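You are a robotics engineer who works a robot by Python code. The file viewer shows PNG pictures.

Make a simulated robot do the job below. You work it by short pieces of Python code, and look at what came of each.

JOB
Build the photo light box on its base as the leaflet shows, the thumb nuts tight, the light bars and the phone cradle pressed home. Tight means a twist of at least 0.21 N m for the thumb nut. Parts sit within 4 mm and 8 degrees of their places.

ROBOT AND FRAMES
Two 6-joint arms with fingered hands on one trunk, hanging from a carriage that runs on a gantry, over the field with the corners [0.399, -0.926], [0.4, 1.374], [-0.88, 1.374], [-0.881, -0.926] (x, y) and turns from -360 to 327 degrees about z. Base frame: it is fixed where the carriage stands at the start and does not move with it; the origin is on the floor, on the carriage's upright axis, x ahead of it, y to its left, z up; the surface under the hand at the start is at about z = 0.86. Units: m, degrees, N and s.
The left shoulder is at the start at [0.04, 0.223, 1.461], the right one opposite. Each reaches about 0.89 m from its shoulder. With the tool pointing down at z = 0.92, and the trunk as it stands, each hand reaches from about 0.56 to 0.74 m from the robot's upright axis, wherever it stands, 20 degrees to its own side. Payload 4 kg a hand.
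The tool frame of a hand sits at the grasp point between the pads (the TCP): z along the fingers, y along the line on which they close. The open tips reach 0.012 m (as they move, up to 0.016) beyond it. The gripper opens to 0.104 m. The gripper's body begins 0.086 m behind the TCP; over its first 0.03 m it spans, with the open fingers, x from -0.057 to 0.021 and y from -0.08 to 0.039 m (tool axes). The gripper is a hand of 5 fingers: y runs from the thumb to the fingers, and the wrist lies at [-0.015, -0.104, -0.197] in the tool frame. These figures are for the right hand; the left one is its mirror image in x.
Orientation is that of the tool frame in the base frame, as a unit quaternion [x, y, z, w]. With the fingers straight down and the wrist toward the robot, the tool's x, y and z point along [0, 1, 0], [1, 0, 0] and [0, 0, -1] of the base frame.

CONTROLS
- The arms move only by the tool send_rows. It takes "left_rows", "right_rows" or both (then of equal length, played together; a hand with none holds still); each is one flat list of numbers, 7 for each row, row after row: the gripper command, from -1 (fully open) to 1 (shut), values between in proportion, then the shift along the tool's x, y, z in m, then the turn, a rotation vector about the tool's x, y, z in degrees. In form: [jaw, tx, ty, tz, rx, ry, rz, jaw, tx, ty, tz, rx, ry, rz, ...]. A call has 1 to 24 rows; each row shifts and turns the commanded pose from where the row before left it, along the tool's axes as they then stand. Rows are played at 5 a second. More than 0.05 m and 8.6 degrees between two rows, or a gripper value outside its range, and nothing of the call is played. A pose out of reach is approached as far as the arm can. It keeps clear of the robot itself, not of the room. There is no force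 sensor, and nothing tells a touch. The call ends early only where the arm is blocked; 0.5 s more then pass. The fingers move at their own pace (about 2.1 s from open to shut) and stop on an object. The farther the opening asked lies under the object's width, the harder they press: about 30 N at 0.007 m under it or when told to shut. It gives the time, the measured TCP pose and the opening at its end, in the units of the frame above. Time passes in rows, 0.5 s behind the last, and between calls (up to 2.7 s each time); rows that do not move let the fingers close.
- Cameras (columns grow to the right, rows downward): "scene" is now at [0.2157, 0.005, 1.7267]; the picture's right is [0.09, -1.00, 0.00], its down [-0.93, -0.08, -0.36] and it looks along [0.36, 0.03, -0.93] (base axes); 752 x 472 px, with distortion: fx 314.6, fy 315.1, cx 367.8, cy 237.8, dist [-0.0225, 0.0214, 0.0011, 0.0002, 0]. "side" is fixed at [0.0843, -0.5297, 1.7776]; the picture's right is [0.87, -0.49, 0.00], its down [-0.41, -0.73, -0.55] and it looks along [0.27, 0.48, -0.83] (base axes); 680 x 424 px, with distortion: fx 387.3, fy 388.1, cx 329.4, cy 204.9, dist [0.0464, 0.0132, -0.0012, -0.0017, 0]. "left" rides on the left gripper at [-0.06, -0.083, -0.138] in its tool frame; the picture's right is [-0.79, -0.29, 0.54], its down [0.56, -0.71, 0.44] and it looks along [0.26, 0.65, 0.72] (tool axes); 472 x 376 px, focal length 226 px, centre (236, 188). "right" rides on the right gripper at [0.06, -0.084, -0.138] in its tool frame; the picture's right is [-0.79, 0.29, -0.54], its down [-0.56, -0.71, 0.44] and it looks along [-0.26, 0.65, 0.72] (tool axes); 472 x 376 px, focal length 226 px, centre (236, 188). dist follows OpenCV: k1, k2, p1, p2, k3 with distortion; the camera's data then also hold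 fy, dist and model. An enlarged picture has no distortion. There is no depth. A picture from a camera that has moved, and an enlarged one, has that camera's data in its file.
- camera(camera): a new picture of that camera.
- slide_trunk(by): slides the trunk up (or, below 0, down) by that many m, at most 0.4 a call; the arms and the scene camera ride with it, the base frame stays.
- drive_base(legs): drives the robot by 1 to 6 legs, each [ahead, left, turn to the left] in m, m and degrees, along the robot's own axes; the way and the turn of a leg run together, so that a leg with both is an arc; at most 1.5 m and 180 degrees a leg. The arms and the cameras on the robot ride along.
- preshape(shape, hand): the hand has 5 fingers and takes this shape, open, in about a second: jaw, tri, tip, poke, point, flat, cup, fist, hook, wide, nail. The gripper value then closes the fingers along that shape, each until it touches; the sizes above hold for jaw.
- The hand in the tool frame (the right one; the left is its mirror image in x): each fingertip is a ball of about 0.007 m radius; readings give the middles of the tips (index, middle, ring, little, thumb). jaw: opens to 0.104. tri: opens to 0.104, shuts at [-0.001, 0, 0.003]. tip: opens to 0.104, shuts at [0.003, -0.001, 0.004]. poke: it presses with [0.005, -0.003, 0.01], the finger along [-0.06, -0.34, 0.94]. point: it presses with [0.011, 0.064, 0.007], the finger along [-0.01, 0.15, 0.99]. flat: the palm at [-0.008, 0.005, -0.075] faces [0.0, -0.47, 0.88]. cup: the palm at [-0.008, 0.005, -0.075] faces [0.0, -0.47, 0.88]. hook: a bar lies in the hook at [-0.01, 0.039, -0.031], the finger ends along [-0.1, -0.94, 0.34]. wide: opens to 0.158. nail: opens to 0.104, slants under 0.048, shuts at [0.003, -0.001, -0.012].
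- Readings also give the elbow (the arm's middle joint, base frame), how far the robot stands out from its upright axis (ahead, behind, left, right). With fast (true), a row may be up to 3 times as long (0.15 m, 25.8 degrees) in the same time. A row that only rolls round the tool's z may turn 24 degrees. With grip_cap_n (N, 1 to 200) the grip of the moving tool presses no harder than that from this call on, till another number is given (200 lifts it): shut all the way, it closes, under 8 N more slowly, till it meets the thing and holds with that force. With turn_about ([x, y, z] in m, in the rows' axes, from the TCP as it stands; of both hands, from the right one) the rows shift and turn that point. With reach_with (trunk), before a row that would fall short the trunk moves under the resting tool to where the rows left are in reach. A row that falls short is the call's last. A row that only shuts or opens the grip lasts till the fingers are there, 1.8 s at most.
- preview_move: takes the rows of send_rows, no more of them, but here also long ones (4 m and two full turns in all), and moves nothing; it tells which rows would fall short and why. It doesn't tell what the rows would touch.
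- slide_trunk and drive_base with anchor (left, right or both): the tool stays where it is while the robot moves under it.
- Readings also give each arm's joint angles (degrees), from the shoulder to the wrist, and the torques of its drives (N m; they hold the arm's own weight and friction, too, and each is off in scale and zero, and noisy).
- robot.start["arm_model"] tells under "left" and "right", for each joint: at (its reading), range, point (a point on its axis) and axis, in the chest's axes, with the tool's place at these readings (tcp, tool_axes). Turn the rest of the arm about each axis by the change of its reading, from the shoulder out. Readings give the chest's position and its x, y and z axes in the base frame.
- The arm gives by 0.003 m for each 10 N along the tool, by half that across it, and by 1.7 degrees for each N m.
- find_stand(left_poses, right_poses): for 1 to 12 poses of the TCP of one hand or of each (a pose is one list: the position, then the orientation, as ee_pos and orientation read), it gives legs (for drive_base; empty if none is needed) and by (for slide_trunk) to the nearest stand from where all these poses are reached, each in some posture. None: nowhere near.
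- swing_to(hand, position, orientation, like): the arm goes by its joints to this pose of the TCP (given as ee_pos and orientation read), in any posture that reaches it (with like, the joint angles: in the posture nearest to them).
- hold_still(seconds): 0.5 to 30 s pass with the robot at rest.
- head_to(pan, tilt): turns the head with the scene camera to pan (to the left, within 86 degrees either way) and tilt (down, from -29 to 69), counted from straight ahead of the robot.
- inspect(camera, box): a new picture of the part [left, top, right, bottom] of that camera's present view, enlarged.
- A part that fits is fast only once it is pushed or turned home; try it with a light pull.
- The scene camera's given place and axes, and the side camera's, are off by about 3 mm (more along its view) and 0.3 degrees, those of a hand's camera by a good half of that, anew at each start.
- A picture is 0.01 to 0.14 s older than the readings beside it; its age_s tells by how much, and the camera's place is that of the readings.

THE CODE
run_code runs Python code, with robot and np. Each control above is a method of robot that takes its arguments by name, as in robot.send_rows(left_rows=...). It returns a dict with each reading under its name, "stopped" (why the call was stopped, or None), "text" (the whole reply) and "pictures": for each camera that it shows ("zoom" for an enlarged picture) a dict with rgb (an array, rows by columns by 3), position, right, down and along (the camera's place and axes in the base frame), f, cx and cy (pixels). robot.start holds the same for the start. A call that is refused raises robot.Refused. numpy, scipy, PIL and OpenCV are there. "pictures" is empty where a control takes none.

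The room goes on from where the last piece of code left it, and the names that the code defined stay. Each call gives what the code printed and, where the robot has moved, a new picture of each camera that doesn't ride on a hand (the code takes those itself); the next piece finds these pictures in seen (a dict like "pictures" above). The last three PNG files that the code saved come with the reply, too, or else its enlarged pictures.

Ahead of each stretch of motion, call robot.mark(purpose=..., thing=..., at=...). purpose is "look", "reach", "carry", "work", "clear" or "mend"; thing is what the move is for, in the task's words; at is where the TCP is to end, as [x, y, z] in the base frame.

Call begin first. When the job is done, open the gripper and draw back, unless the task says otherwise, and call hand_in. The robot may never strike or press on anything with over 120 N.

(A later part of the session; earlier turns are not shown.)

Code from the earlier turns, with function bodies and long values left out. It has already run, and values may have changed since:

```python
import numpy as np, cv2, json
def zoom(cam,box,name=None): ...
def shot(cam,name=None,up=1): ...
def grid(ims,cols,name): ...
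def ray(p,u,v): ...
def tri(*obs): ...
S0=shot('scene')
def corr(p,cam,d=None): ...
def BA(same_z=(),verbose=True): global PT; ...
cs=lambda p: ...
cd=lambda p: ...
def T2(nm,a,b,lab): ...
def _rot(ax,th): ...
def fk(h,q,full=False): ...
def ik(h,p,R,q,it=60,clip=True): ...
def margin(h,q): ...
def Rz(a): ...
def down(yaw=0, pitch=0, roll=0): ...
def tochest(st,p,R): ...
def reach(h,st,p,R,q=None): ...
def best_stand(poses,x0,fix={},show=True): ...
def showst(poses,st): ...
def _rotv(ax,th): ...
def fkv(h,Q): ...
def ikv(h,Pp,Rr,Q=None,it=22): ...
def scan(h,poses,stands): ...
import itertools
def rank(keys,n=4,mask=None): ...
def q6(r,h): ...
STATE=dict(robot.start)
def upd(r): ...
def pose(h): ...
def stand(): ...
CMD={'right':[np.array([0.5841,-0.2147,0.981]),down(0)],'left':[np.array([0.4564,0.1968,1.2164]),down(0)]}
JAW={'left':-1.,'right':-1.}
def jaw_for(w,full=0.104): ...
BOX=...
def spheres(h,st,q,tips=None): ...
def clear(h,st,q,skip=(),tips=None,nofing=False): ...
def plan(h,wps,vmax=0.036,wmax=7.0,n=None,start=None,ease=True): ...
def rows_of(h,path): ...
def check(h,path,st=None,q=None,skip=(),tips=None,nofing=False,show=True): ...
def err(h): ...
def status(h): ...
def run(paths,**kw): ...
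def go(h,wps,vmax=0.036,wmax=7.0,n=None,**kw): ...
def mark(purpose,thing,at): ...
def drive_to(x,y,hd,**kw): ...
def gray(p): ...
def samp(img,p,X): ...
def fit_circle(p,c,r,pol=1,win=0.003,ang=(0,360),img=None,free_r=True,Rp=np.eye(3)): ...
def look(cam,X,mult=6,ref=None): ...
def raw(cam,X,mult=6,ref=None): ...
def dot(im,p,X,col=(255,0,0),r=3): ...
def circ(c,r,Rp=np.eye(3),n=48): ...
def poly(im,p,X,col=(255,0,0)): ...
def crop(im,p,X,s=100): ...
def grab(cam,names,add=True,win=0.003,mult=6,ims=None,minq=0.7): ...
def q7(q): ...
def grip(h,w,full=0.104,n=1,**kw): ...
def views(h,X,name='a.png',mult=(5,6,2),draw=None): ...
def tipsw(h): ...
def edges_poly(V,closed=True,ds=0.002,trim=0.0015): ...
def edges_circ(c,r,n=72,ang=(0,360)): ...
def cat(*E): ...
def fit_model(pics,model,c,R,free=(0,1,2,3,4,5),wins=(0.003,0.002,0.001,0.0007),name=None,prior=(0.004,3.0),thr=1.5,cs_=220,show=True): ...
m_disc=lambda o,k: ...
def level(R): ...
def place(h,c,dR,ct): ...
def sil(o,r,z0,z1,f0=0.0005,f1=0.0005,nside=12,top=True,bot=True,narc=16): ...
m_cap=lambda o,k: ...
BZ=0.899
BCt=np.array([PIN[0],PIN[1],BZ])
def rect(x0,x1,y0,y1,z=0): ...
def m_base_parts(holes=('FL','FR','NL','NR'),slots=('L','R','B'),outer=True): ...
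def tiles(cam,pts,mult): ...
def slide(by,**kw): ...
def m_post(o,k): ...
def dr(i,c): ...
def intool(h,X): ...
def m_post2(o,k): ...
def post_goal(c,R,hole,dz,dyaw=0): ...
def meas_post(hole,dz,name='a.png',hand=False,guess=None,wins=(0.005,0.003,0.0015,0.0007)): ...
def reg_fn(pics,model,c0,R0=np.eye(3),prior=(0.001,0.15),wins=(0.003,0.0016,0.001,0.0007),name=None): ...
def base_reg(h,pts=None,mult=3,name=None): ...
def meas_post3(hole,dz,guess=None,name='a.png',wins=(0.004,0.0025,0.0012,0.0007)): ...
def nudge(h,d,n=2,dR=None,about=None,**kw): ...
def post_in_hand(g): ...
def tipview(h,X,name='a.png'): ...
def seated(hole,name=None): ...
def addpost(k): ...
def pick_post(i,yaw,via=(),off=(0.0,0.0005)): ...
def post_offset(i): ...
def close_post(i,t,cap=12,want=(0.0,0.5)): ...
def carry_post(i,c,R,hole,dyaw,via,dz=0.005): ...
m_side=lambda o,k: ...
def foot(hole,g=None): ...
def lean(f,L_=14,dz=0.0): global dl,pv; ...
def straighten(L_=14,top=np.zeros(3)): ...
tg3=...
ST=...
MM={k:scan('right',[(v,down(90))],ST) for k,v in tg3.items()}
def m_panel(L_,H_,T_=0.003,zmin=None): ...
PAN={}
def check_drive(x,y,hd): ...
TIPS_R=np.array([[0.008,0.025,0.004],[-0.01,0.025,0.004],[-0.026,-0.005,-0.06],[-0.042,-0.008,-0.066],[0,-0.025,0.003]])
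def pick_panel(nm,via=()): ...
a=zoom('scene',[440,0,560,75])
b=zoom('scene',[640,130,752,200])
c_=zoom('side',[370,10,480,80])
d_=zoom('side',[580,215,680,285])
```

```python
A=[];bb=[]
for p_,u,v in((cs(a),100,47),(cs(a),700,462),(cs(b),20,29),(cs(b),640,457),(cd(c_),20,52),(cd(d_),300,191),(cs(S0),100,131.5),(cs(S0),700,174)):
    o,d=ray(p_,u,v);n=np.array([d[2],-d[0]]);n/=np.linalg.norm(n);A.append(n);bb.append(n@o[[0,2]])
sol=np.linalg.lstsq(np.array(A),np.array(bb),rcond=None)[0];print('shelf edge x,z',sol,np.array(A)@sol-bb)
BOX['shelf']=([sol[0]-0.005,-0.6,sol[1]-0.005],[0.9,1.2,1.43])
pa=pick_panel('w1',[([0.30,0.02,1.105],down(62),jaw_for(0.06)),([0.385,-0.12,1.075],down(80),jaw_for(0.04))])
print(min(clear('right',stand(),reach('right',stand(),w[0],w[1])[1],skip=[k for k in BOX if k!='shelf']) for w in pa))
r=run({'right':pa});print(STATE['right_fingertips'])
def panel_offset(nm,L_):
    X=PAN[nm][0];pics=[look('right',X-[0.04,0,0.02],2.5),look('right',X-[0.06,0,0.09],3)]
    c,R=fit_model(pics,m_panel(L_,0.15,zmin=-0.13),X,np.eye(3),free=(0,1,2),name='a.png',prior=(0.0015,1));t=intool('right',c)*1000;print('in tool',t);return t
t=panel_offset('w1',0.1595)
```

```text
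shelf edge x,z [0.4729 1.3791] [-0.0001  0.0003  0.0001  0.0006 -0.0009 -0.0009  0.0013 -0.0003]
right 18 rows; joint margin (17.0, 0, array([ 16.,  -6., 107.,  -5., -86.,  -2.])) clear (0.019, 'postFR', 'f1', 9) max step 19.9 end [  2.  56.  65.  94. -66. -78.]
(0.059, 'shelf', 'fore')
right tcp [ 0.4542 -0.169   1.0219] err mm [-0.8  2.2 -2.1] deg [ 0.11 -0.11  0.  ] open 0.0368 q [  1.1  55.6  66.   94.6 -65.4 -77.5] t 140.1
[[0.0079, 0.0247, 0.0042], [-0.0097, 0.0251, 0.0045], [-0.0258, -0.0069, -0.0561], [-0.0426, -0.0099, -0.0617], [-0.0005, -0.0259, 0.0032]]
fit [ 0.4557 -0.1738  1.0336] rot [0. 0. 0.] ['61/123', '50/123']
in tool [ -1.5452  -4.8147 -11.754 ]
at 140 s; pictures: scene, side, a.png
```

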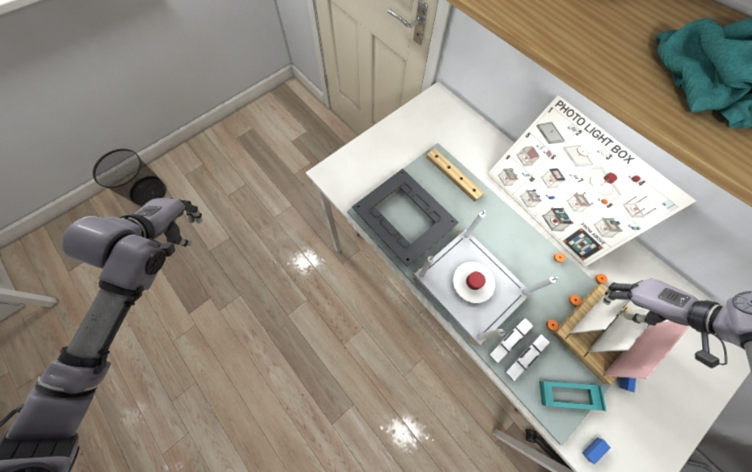

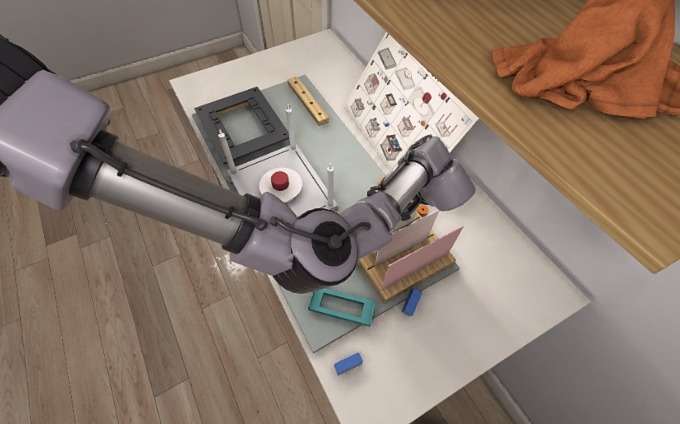

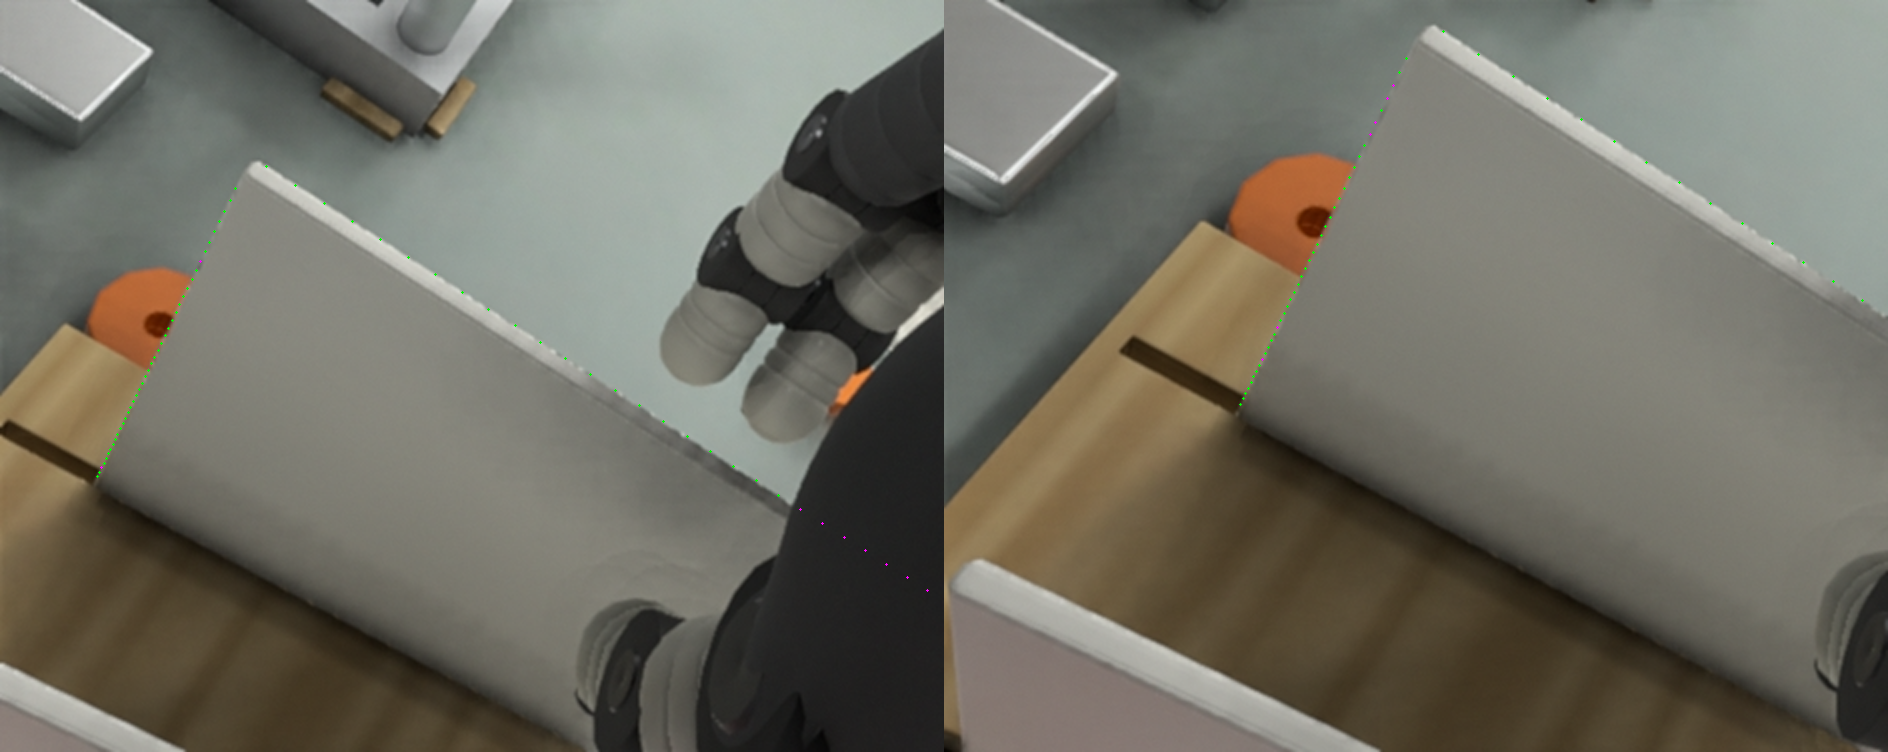

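```python
def close_panel(t,cap=20,lift=0.035):
    p0,R0_=CMD['right'];p1=p0+R0_@[0,t/1000,0]
    r=run({'right':[(p1,R0_,jaw_for(0.026)),(p1,R0_,jaw_for(0.016)),(p1,R0_,1.0),(p1,R0_,1.0)]},grip_cap_n=cap);print(STATE['right_fingertips'])
    return r
r=close_panel(-3.5)
mark('carry','white side panel',[0.276,0.2135,1.024])
r=go('right',[(CMD['right'][0]+[0,0,0.04],)],vmax=0.012);print(STATE['right_fingertips'])
X=PAN['w1'][0]+[0,0,0.04]
views('right',X-[0.03,0,0.1],mult=(4,5,2))
```

```text
right tcp [ 0.4547 -0.174   1.0217] err mm [-0.3  0.7 -2.3] deg [ 0.11 -0.11  0.  ] open 0.0001 q [  0.9  55.9  65.5  95.1 -65.4 -78.1] t 143.0
[[0.0071, 0.0057, 0.0033], [-0.0102, 0.0074, 0.0037], [-0.0256, -0.0068, -0.0598], [-0.0429, -0.011, -0.0651], [0.0005, -0.0056, 0.0022]]
right tcp [ 0.4534 -0.1743  1.0623] err mm [-1.6  0.4 -1.7] deg [-0.11 -0.11 -0.23] open 0.0001 q [ -5.   63.1  73.6 101.3 -62.4 -72.9] t 144.7
[[0.0071, 0.0057, 0.0033], [-0.0105, 0.0065, 0.0038], [-0.0272, -0.0041, -0.0658], [-0.043, -0.0084, -0.0696], [-0.001, -0.0059, 0.003]]
at 145 s; pictures: scene, side, a.png
```

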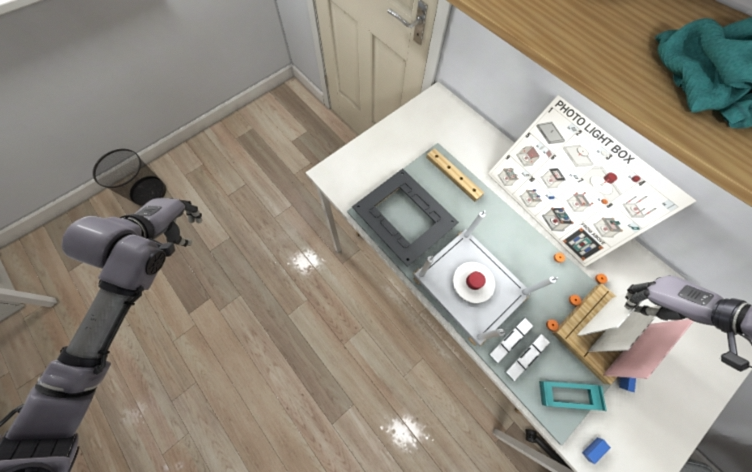

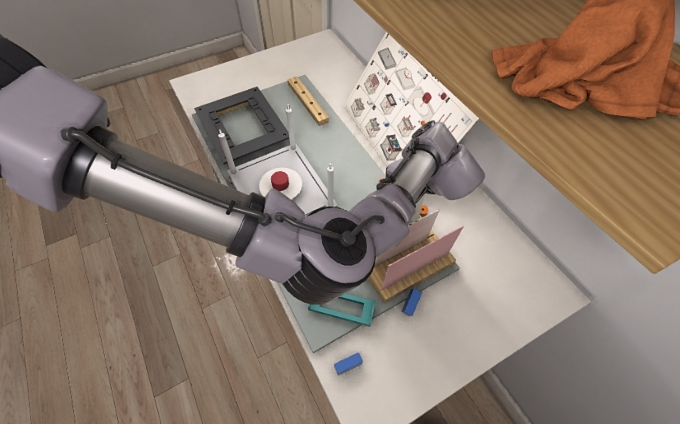

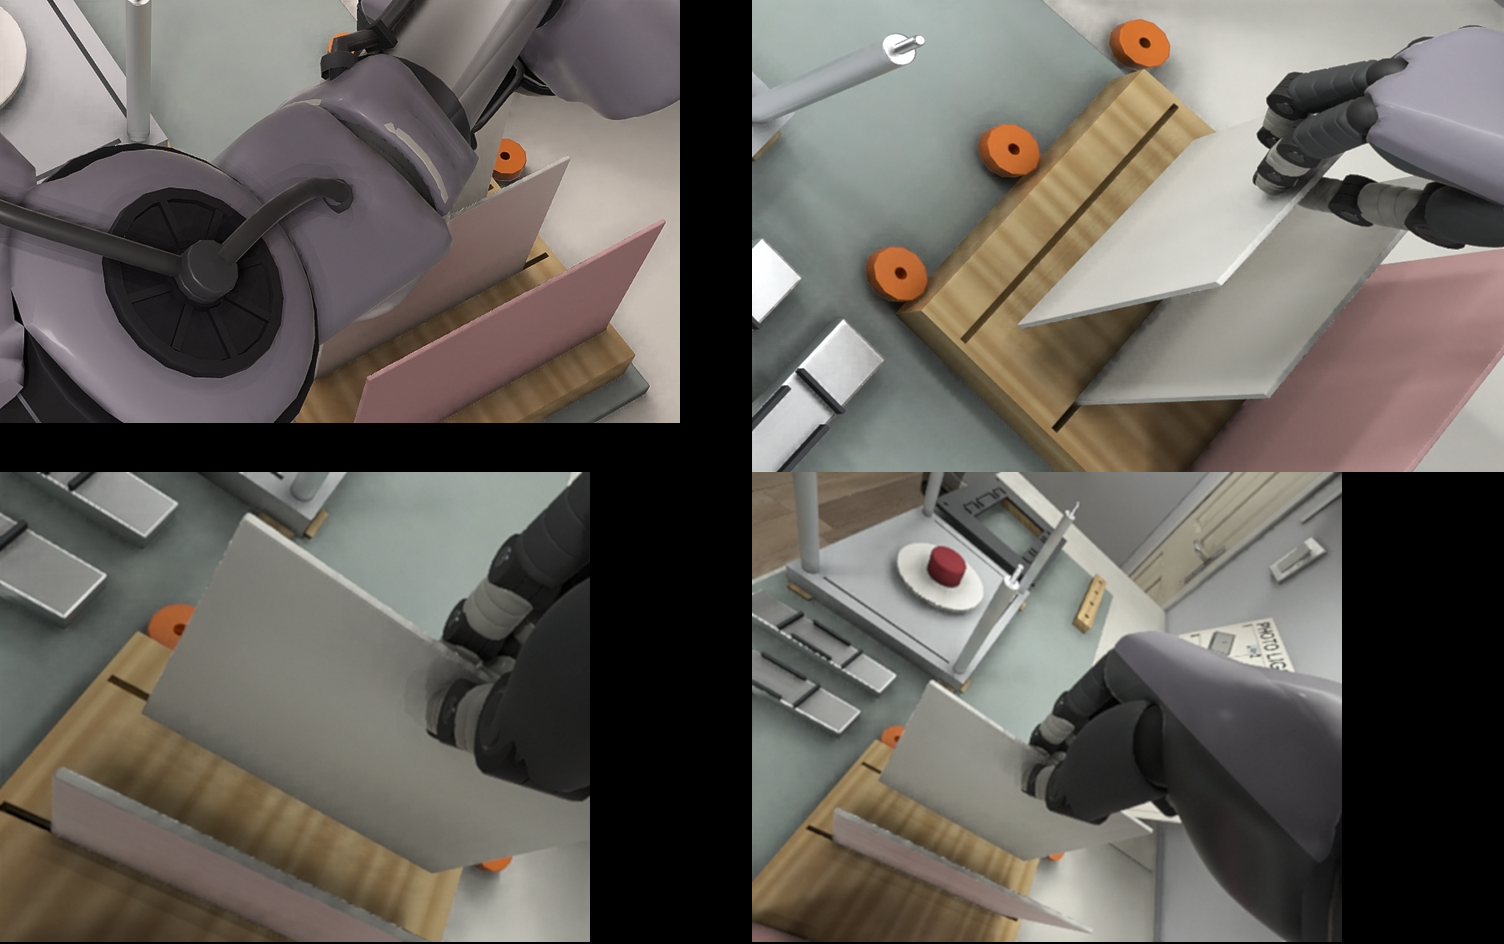

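```python
mid=X-[0.03,0,0.1]
f=base_reg('right')
ps=look('scene',mid,5);ph=f(look('right',mid,2))
print('top near',tri((ps,1219-752,286),(ph,247/1.25,(516-472)/1.25)))
print('bottom near',tri((ps,1020-752,325),(ph,143/1.25,(712-472)/1.25)))
print('bottom far',tri((ps,1195-752,139),(ph,431/1.25,(871-472)/1.25)))
```

```text
camera off by [ 0.5 -3.3  1.7] [-0.13  0.01 -0.02]
top near (array([ 0.376 , -0.1716,  1.0757]), [0.91, 0.91])
bottom near (array([ 0.3769, -0.1815,  0.9171]), [0.13, 0.13])
bottom far (array([ 0.5359, -0.185 ,  0.9161]), [0.62, 0.62])
at 145 s; pictures: 811_zoom.png, 813_zoom.png, 815_zoom.png
```

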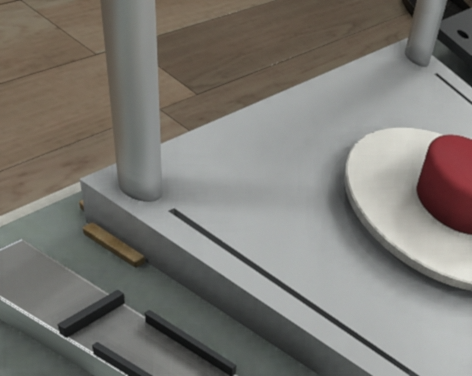

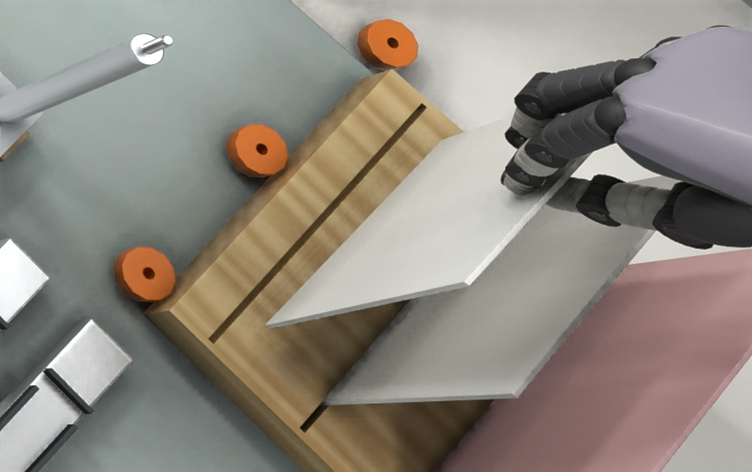

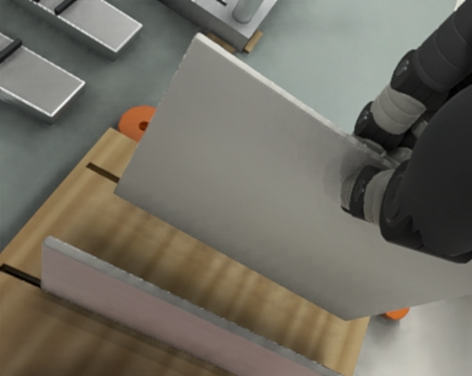

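```python
pics=[look('scene',mid,6),f(look('right',X-[0.05,0,0.06],3)),f(look('right',X+[0.04,0,-0.13],3))]
R_g=_rot([1,0,0],np.radians(-3.8))@Rz(-1.2)
for L_,H_ in((0.16,0.158),(0.159,0.158),(0.16,0.16),(0.159,0.16),(0.159,0.159),(0.159,0.157)):
    print(L_,H_,end=' ');c,R=fit_model(pics,m_panel(L_,H_,0.0028),[0.4557,-0.1735,1.075],R_g,wins=(0.002,0.0012,0.0007))
c,R=fit_model(pics,m_panel(0.1595,0.158,0.0028),[0.4557,-0.1735,1.075],R_g,wins=(0.002,0.0012,0.0007),name='a.png')
```

```text
0.16 0.158 fit [ 0.4563 -0.1732  1.076 ] rot [-3.72  0.15 -1.3 ] ['136/197', '76/197', '69/197']
0.159 0.158 fit [ 0.4558 -0.1732  1.0761] rot [-3.71 -0.01 -1.36] ['139/196', '86/196', '82/196']
0.16 0.16 fit [ 0.4565 -0.1743  1.0779] rot [-3.3  -0.04 -1.39] ['99/197', '95/197', '51/197']
0.159 0.16 fit [ 0.4559 -0.1735  1.0781] rot [-3.56  0.04 -1.35] ['135/196', '66/196', '71/196']
0.159 0.159 fit [ 0.4558 -0.1735  1.0769] rot [-3.57 -0.01 -1.33] ['123/196', '91/196', '77/196']
0.159 0.157 fit [ 0.4558 -0.1736  1.075 ] rot [-3.59 -0.01 -1.35] ['148/194', '72/194', '74/194']
fit [ 0.456  -0.1732  1.0761] rot [-3.71  0.12 -1.33] ['135/196', '79/196', '79/196']
at 145 s; pictures: a.png
```

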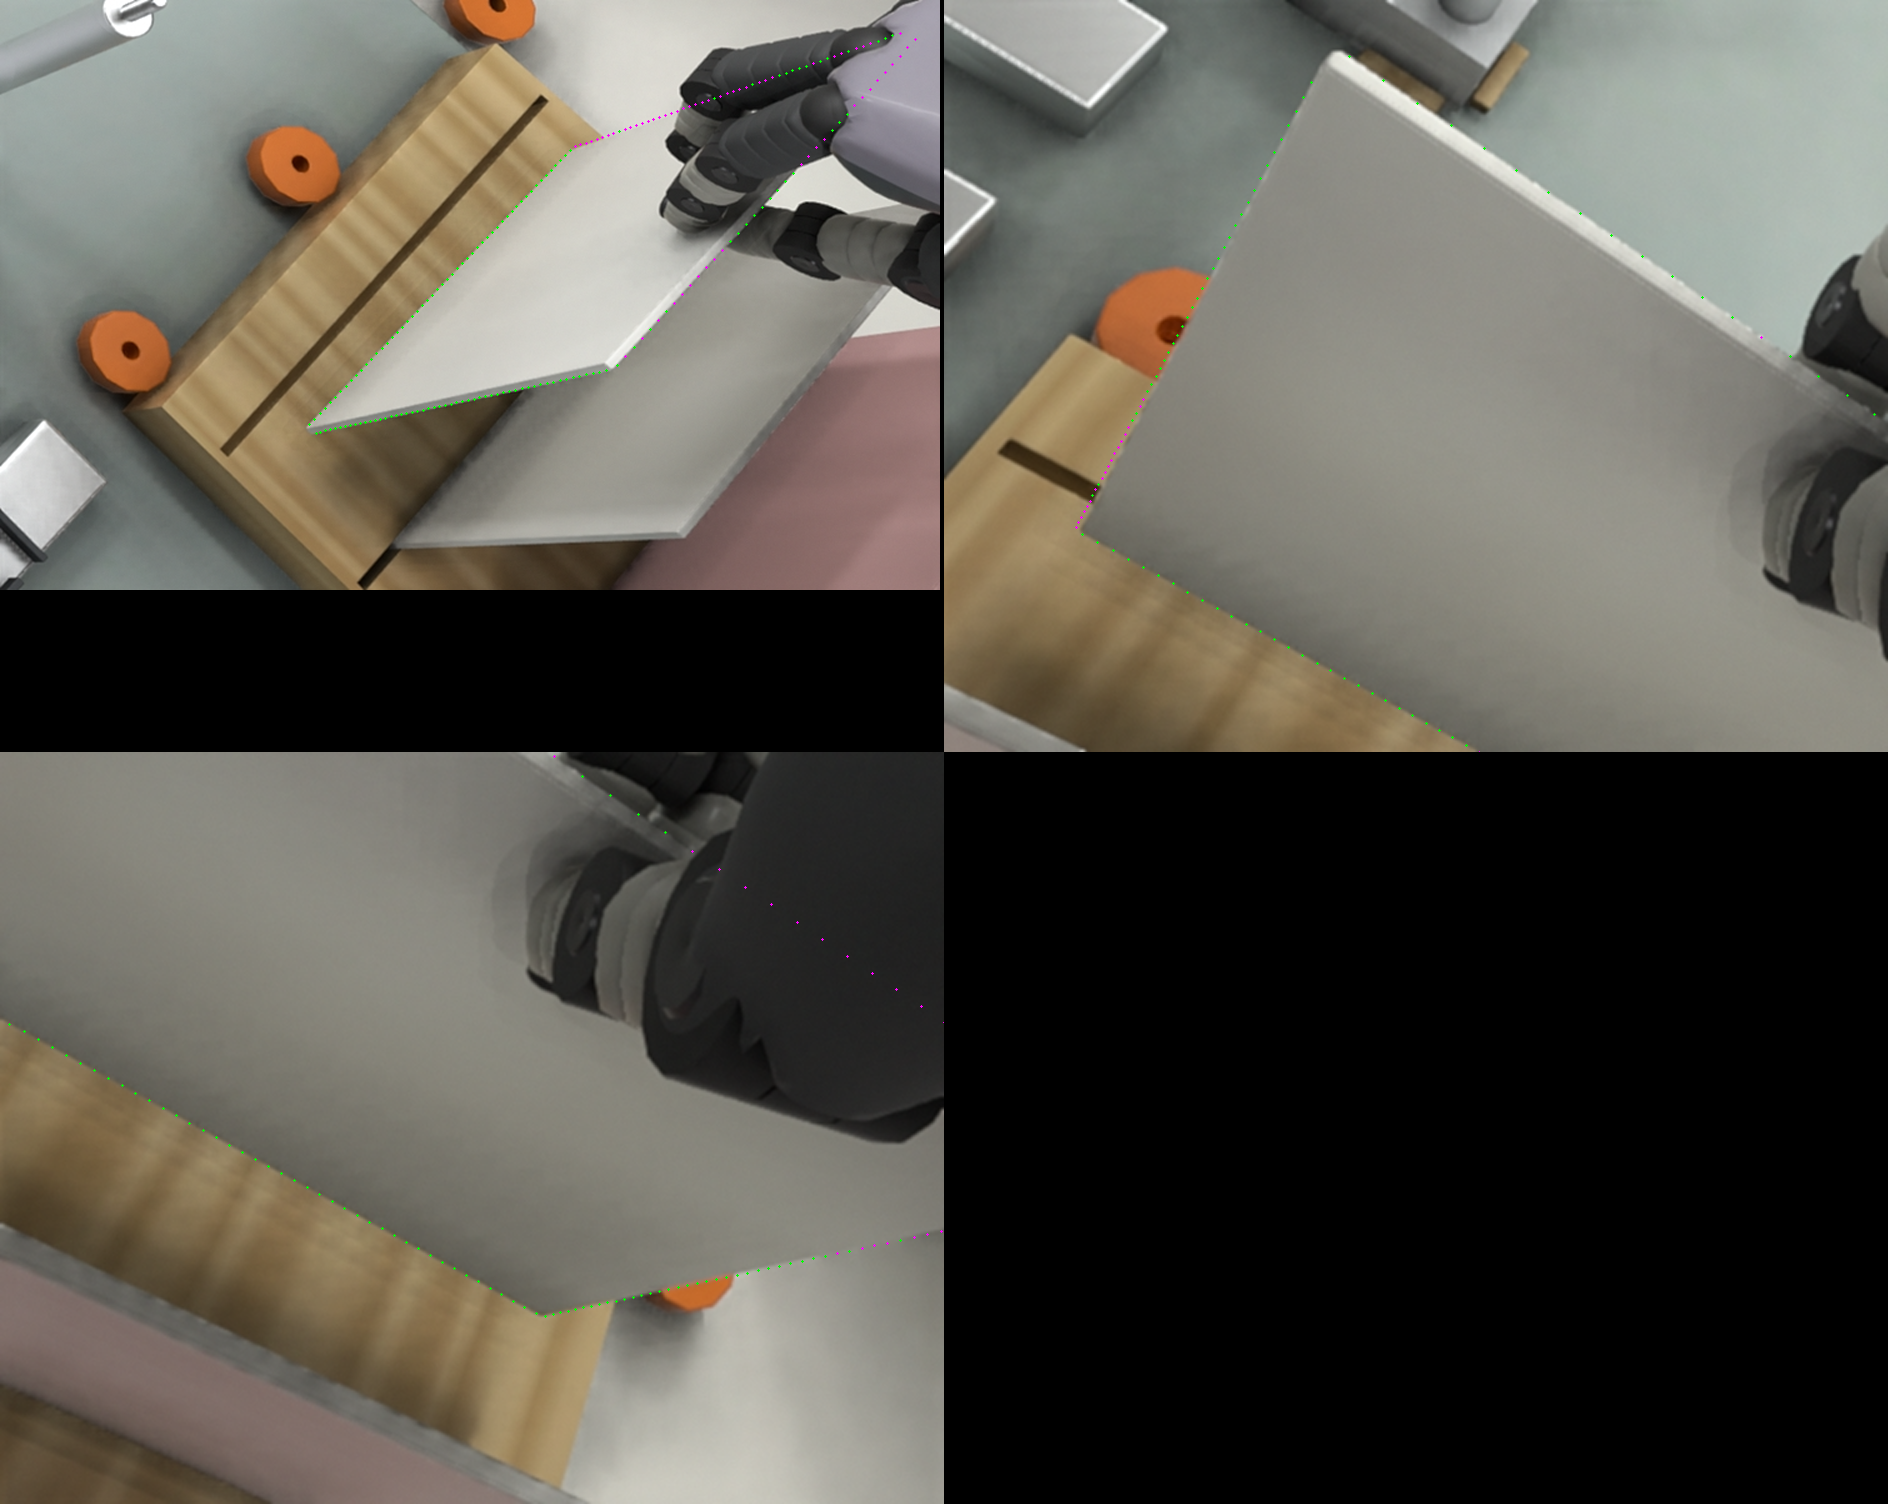

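```python
PH=0.158;PLn={'L':0.1593,'R':0.1593,'B':0.1993}
SLOT={'L':(np.array([BCt[0],BCt[1]+0.115,BZ]),np.eye(3)),'R':(np.array([BCt[0],BCt[1]-0.115,BZ]),np.eye(3)),'B':(np.array([BCt[0]+0.095,BCt[1],BZ]),Rz(-90))}
def panel_goal(c,R,k,d,tilt=0,leanx=0):
    """low (-x) bottom corner to its place in the slot + d (slot axes, mm); tilt lifts the other corner"""
    s,Rs=SLOT[k];L_=PLn[k];A=c+R@[-L_/2,0,-PH]
    Rt=Rs@_rot([1,0,0],np.radians(leanx))@_rot([0,1,0],-np.radians(tilt))
    return place('right',A,Rt@R.T,s+Rs@(np.array([-L_/2,0,0])+np.array(d)/1000))
def panel_pred(c,R,old):
    dR=CMD['right'][1]@old[1].T;return CMD['right'][0]+dR@(c-old[0]),dR@R
def meas_panel(k,g,name='a.png',wins=(0.004,0.0025,0.0012,0.0007),side=False):
    s,Rs=SLOT[k];L_=PLn[k];c,R=g;f=base_reg('right')
    pics=[look('scene',c-[0,0,0.09],6 if k!='B' else 5),f(look('right',c+R@[-0.05,0,-0.04],2.5)),f(look('right',c+R@[-0.06,0,-0.14],4)),f(look('right',c+R@[0.05,0,-0.14],4))]
    if side:pics.append(look('side',c-[0,0,0.09],5))
    c,R=fit_model(pics,m_panel(L_,PH,0.0028),c,R,wins=wins,name=name)
    loc=lambda v:(Rs.T@(c+R@v-s)*1000)
    print('corner A',(loc([-L_/2,0,-PH])+[L_*500,0,0]).round(2),'corner B',(loc([L_/2,0,-PH])-[L_*500,0,0]).round(2),'top',loc([0,0,0]).round(1));return c,R
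old=[CMD['right'][0].copy(),CMD['right'][1].copy()]
wl=panel_goal(c,R,'L',[0,0,60]);w=panel_goal(c,R,'L',[3,-2,5],2)
at=lambda y,z=0:(np.array([wl[0][0],wl[0][1]+(y-0.2136),wl[0][2]+z]),wl[1])
pa=plan('right',[(old[0]+[-0.06,0.005,0.025],wl[1]),at(-0.11),at(-0.03),at(0.14),(w[0]+[-0.001,-0.006,0.018],w[1]),w],vmax=0.034)
BOX.pop('w1',None);check('right',pa)
print(np.array([p_[0] for p_ in pa]))
```

```text
right 22 rows; joint margin (np.float64(-121.1), 21, array([-66., 147., 109., 136.,  50., -10.])) clear (0.041, 'shelf', 'wmotor', 21) max step 40.0 end [-66. 147. 109. 136.  50. -10.]
[[ 0.4487 -0.1747  1.0673]
 [ 0.4295 -0.1736  1.0767]
 [ 0.4039 -0.1709  1.0867]
 [ 0.376  -0.1663  1.0925]
 [ 0.3424 -0.1571  1.0974]
 [ 0.3096 -0.144   1.1013]
 [ 0.2848 -0.1281  1.1039]
 [ 0.2752 -0.1103  1.1048]
 [ 0.2752 -0.0854  1.1048]
 [ 0.2752 -0.0536  1.1048]
 [ 0.2752 -0.023   1.1048]
 [ 0.2752  0.0065  1.1048]
 [ 0.2752  0.0361  1.1048]
 [ 0.2752  0.0657  1.1048]
 [ 0.2752  0.0948  1.1048]
 [ 0.2752  0.1231  1.1048]
 [ 0.275   0.1513  1.1031]
 [ 0.2734  0.1829  1.0889]
 [ 0.2721  0.2038  1.0723]
 [ 0.2722  0.2089  1.0615]
 [ 0.2728  0.2108  1.0546]
 [ 0.2731  0.2109  1.0525]]
at 145 s; pictures: none, as the robot has not moved
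```

```python
def trace(h,pa,st=None):
    q_=q6(STATE,h)
    for i,w_ in enumerate(pa):
        m,q_=reach(h,stand() if st is None else st,w_[0],w_[1],q_);print(i,w_[0].round(3),round(m),q_.round())
trace('right',pa)
print(robot.preview_move(right_rows=rows_of('right',pa))['text'])
```

```text
0 [ 0.449 -0.175  1.067] 54 [ -7.  65.  75. 104. -61. -73.]
1 [ 0.429 -0.174  1.077] 50 [-16.  71.  81. 113. -53. -74.]
2 [ 0.404 -0.171  1.087] 33 [-30.  82.  87. 131. -42. -81.]
3 [ 0.376 -0.166  1.093] -34 [ -47.   98.   87.  164.  -35. -106.]
4 [ 0.342 -0.157  1.097] -31 [ -50.  102.   92.  164.  -27. -111.]
5 [ 0.31  -0.144  1.101] -51 [ -49.  101.   98.  149.  -25. -106.]
6 [ 0.285 -0.128  1.104] -51 [ -54.  107.   98.  164.  -23. -121.]
7 [ 0.275 -0.11   1.105] -71 [ -52.  109.  102.  164.  -18. -125.]
8 [ 0.275 -0.085  1.105] -75 [ -50.  108.  108.  156.  -15. -113.]
9 [ 0.275 -0.054  1.105] 8 [-49. 107. 118. 156.  -3. -85.]
10 [ 0.275 -0.023  1.105] 9 [-57. 117. 123. 121.  13. -45.]
11 [0.275 0.006 1.105] 4 [-62. 129. 123. 120.  22. -36.]
12 [0.275 0.036 1.105] 1 [-65. 138. 122. 121.  29. -30.]
13 [0.275 0.066 1.105] -8 [-66. 147. 120. 123.  34. -25.]
14 [0.275 0.095 1.105] -22 [-66. 147. 118. 125.  37. -20.]
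15 [0.275 0.123 1.105] -39 [-66. 147. 117. 127.  39. -16.]
16 [0.275 0.151 1.103] -57 [-66. 147. 115. 129.  42. -13.]
17 [0.273 0.183 1.089] -84 [-66. 147. 112. 133.  46. -11.]
18 [0.272 0.204 1.072] -106 [-66. 147. 111. 135.  49. -10.]
19 [0.272 0.209 1.061] -115 [-66. 147. 109. 136.  50. -10.]
20 [0.273 0.211 1.055] -120 [-66. 147. 109. 136.  50. -10.]
21 [0.273 0.211 1.052] -121 [-66. 147. 109. 136.  50. -10.]
right hand would fall short: row 4, 5, 6, 7 (row 4: joint 4 at its end (1 is at the shoulder); short by 0.003 m and 0.0 degrees; another posture of the arm reaches the last pose; with reach_with the robot looks for a place from which the rows are in reach)
right fingertips at the last pose, as now bent (base frame): [[0.267, 0.217, 1.047], [0.283, 0.218, 1.048], [0.297, 0.203, 1.118], [0.313, 0.2, 1.122], [0.274, 0.205, 1.048]]
at 145 s; pictures: scene, side
```

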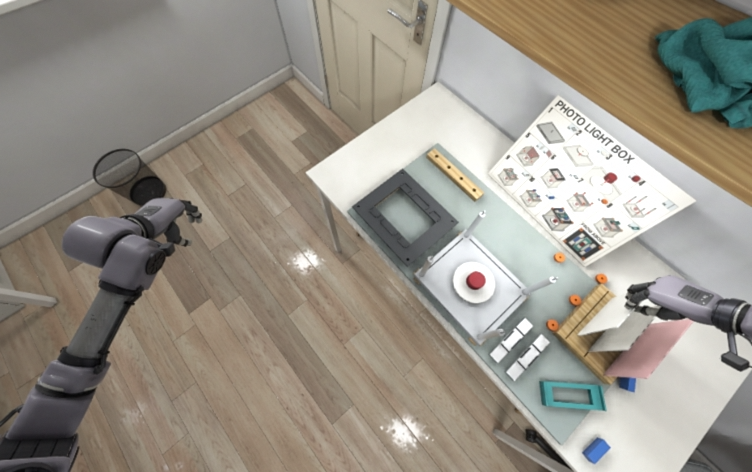

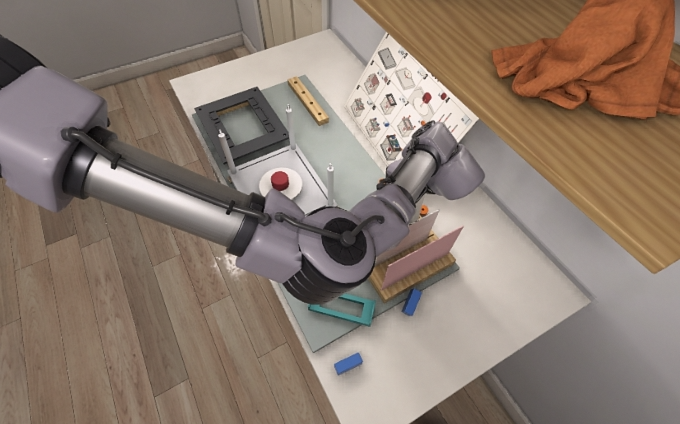

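```python
pa=plan('right',[(old[0]+[-0.06,0.012,0.003],wl[1]),at(-0.075,-0.039),at(-0.015,-0.03),at(0.052),at(0.14),(w[0]+[-0.001,-0.006,0.018],w[1]),w],vmax=0.032)
check('right',pa);trace('right',pa)
print(robot.preview_move(right_rows=rows_of('right',pa[:24]))['text'])
```

```text
right 22 rows; joint margin (np.float64(-121.1), 21, array([-66., 147., 109., 136.,  50., -10.])) clear (0.041, 'shelf', 'wmotor', 21) max step 42.3 end [-66. 147. 109. 136.  50. -10.]
0 [ 0.448 -0.174  1.064] 54 [ -7.  64.  75. 103. -61. -73.]
1 [ 0.428 -0.171  1.066] 51 [-15.  68.  80. 110. -55. -74.]
2 [ 0.402 -0.165  1.067] 42 [-24.  74.  86. 120. -46. -76.]
3 [ 0.376 -0.156  1.067] 33 [-33.  81.  92. 129. -37. -80.]
4 [ 0.346 -0.143  1.067] 22 [-42.  89.  98. 142. -26. -87.]
5 [ 0.316 -0.126  1.066] 8 [-48.  95. 102. 156. -19. -96.]
6 [ 0.292 -0.108  1.066] 13 [-50.  96. 109. 151. -12. -91.]
7 [ 0.278 -0.087  1.066] 13 [-53.  94. 117. 109.  -4. -51.]
8 [ 0.275 -0.065  1.066] 2 [-64. 109. 119. 103.  13. -37.]
9 [ 0.275 -0.038  1.07 ] -7 [-66. 120. 119. 110.  21. -36.]
10 [ 0.275 -0.011  1.076] -13 [-66. 128. 120. 114.  26. -34.]
11 [0.275 0.014 1.09 ] -7 [-66. 134. 121. 118.  28. -32.]
12 [0.275 0.04  1.103] -1 [-66. 140. 121. 121.  30. -29.]
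13 [0.275 0.067 1.105] -8 [-66. 147. 120. 123.  34. -25.]
14 [0.275 0.096 1.105] -22 [-66. 147. 118. 125.  37. -20.]
15 [0.275 0.124 1.105] -39 [-66. 147. 117. 127.  40. -16.]
16 [0.275 0.152 1.103] -57 [-66. 147. 115. 129.  42. -13.]
17 [0.273 0.182 1.089] -84 [-66. 147. 112. 133.  46. -11.]
18 [0.272 0.203 1.073] -106 [-66. 147. 111. 135.  49. -10.]
19 [0.272 0.209 1.062] -115 [-66. 147. 110. 136.  50. -10.]
20 [0.273 0.211 1.055] -120 [-66. 147. 109. 136.  50. -10.]
21 [0.273 0.211 1.052] -121 [-66. 147. 109. 136.  50. -10.]
right hand would fall short: row 10, 11, 15, 16, 17, 18, 19, 20, 21 (row 10: joint 1 at its end (1 is at the shoulder); short by 0.006 m and 0.0 degrees; another posture of the arm reaches the last pose; with reach_with the robot looks for a place from which the rows are in reach)
right fingertips at the last pose, as now bent (base frame): [[0.267, 0.217, 1.048], [0.283, 0.218, 1.048], [0.297, 0.202, 1.118], [0.313, 0.2, 1.122], [0.274, 0.205, 1.048]]
at 145 s; pictures: scene, side
```

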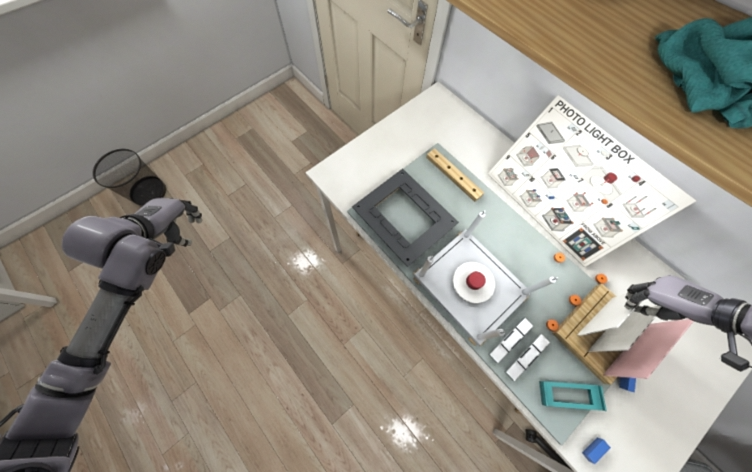

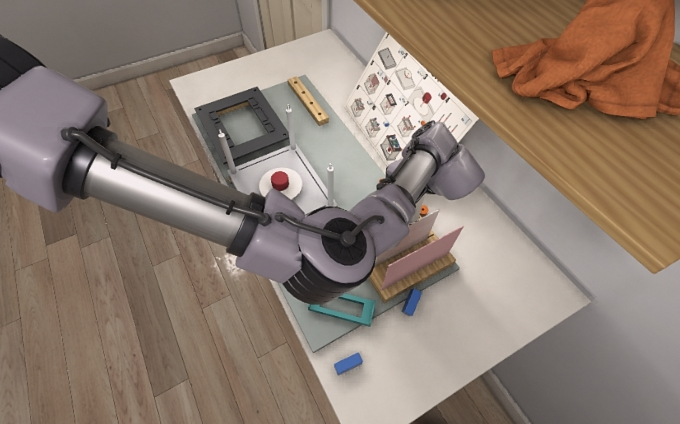

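```python
def scanpath(h,pa,stands,Q0=None):
    stands=np.array(stands,float);Rc=_rotv(np.array([0,0,1.]),np.radians(stands[:,2]));o=stands[:,[0,1,3]];Q=Q0;mm=np.full(len(stands),99.);dq=np.zeros(len(stands))
    for i,w_ in enumerate(pa):
        m,Q2=ikv(h,np.einsum('nji,nj->ni',Rc,np.array(w_[0])-o),Rc.transpose(0,2,1)@w_[1],Q,it=22 if i==0 else 6)
        if i:dq=np.maximum(dq,np.abs(Q2-Q).max(1))
        Q=Q2;mm=np.minimum(mm,m)
    return mm,dq
R9=down(90)
pL=plan('right',[([0.39,-0.16,1.066],R9),([0.275,-0.08,1.068],R9),([0.275,-0.015,1.08],R9),([0.275,0.05,1.105],R9),([0.275,0.14,1.105],R9),([0.274,0.2135,1.04],R9)],vmax=0.032,start=([0.455,-0.171,1.06],R9,1))
pR=plan('right',[([0.455,-0.231,1.06],R9),([0.39,-0.2,1.064],R9),([0.275,-0.08,1.06],R9),([0.275,-0.016,1.05],R9)],vmax=0.032,start=([0.455,-0.231,1.024],R9,1))
pB=plan('right',[([0.455,-0.291,1.064],R9),([0.47,-0.15,1.064],R9),([0.495,0.02,1.064],down(40)),([0.45,0.099,1.06],down(0)),([0.371,0.099,1.05],down(0))],vmax=0.032,start=([0.455,-0.291,1.024],R9,1))
ST=np.array(list(itertools.product((-0.36,-0.32,-0.28,-0.24),(-0.1,-0.02,0.06,0.14),(25,35,45),(1.532,))))
res_=[scanpath('right',p_,ST) for p_ in(pL,pR,pB)]
m=np.min([r_[0] for r_ in res_],0);dq=np.max([r_[1] for r_ in res_],0)
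for i in np.argsort(-(m-0.7*dq))[:8]:print(ST[i],[(int(r_[0][i]),int(r_[1][i])) for r_ in res_])
```

```text
[-0.28  -0.1   45.     1.532] [(20, 9), (33, 12), (20, 9)]
[-0.24  -0.1   45.     1.532] [(16, 7), (26, 10), (16, 8)]
[-0.24  -0.02  35.     1.532] [(12, 9), (30, 12), (12, 9)]
[-0.24  -0.1   35.     1.532] [(6, 8), (28, 11), (7, 9)]
[-0.24  -0.1   25.     1.532] [(-13, 10), (17, 14), (-6, 12)]
[-0.28  -0.02  45.     1.532] [(22, 14), (11, 18), (-24, 30)]
[-0.24   0.06  35.     1.532] [(20, 9), (-5, 16), (-36, 9)]
[-0.28  -0.02  25.     1.532] [(-9, 17), (-29, 22), (-40, 11)]
at 145 s; pictures: none, as the robot has not moved
```

```python
r=drive_to(-0.275,-0.10,45,anchor='right')
p_,R_=pose('right');print(p_-old[0])
pa=plan('right',[(old[0]+[-0.06,0.012,0.003],wl[1]),at(-0.085,-0.035),at(-0.015,-0.022),at(0.05),at(0.14),(w[0]+[-0.001,-0.006,0.018],w[1]),w],vmax=0.032)
check('right',pa)
print(robot.preview_move(right_rows=rows_of('right',pa[:24]))['text'])
f=base_reg('right');pics=[look('scene',mid,6),f(look('right',X-[0.05,0,0.06],3)),f(look('right',X+[0.04,0,-0.13],3))]
c,R=fit_model(pics,m_panel(0.1593,0.158,0.0028),c,R,wins=(0.004,0.002,0.0012,0.0007))
```

```text
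stand [-0.2743 -0.0986 44.8947  1.5311] [-0.2704, -0.0985, 44.9]
right tcp [ 0.4534 -0.1748  1.0619] err mm [-1.6 -0.1 -2.1] deg [-0.   -0.23  0.23] open 0.0001 q [ 16.4  48.9  64.1  80.7 -73.8 -69.9] t 147.2
left tcp [-0.262   0.5428  1.1184] err mm [ 0.2  3.2 -1.1] deg [ 0.27 -0.24  0.01] open 0.0401 q [ -7.6  43.9 111.9  33.9 -62.3  16.6] t 147.2
[-0.0016 -0.0001 -0.0021]
right 22 rows; joint margin (20.2, 20, array([ 26.,  -3.,  77.,  25., -73., -48.])) clear (0.048, 'w2', 'f4', 0) max step 8.1 end [ 26.  -3.  77.  25. -73. -48.]
every row is in reach
right fingertips at the last pose, as now bent (base frame): [[0.266, 0.217, 1.047], [0.282, 0.217, 1.047], [0.296, 0.203, 1.117], [0.312, 0.2, 1.122], [0.272, 0.205, 1.047]]
  camera off by [ 0.1 -0.2 -0.1] [ 0.6  -0.23 -0.15]
fit [ 0.4539 -0.1734  1.0777] rot [-4.13 -0.53 -1.61] ['142/196', '51/196', '11/196']
at 147 s; pictures: scene, side, 834_zoom.png, 836_zoom.png, 838_zoom.png
```

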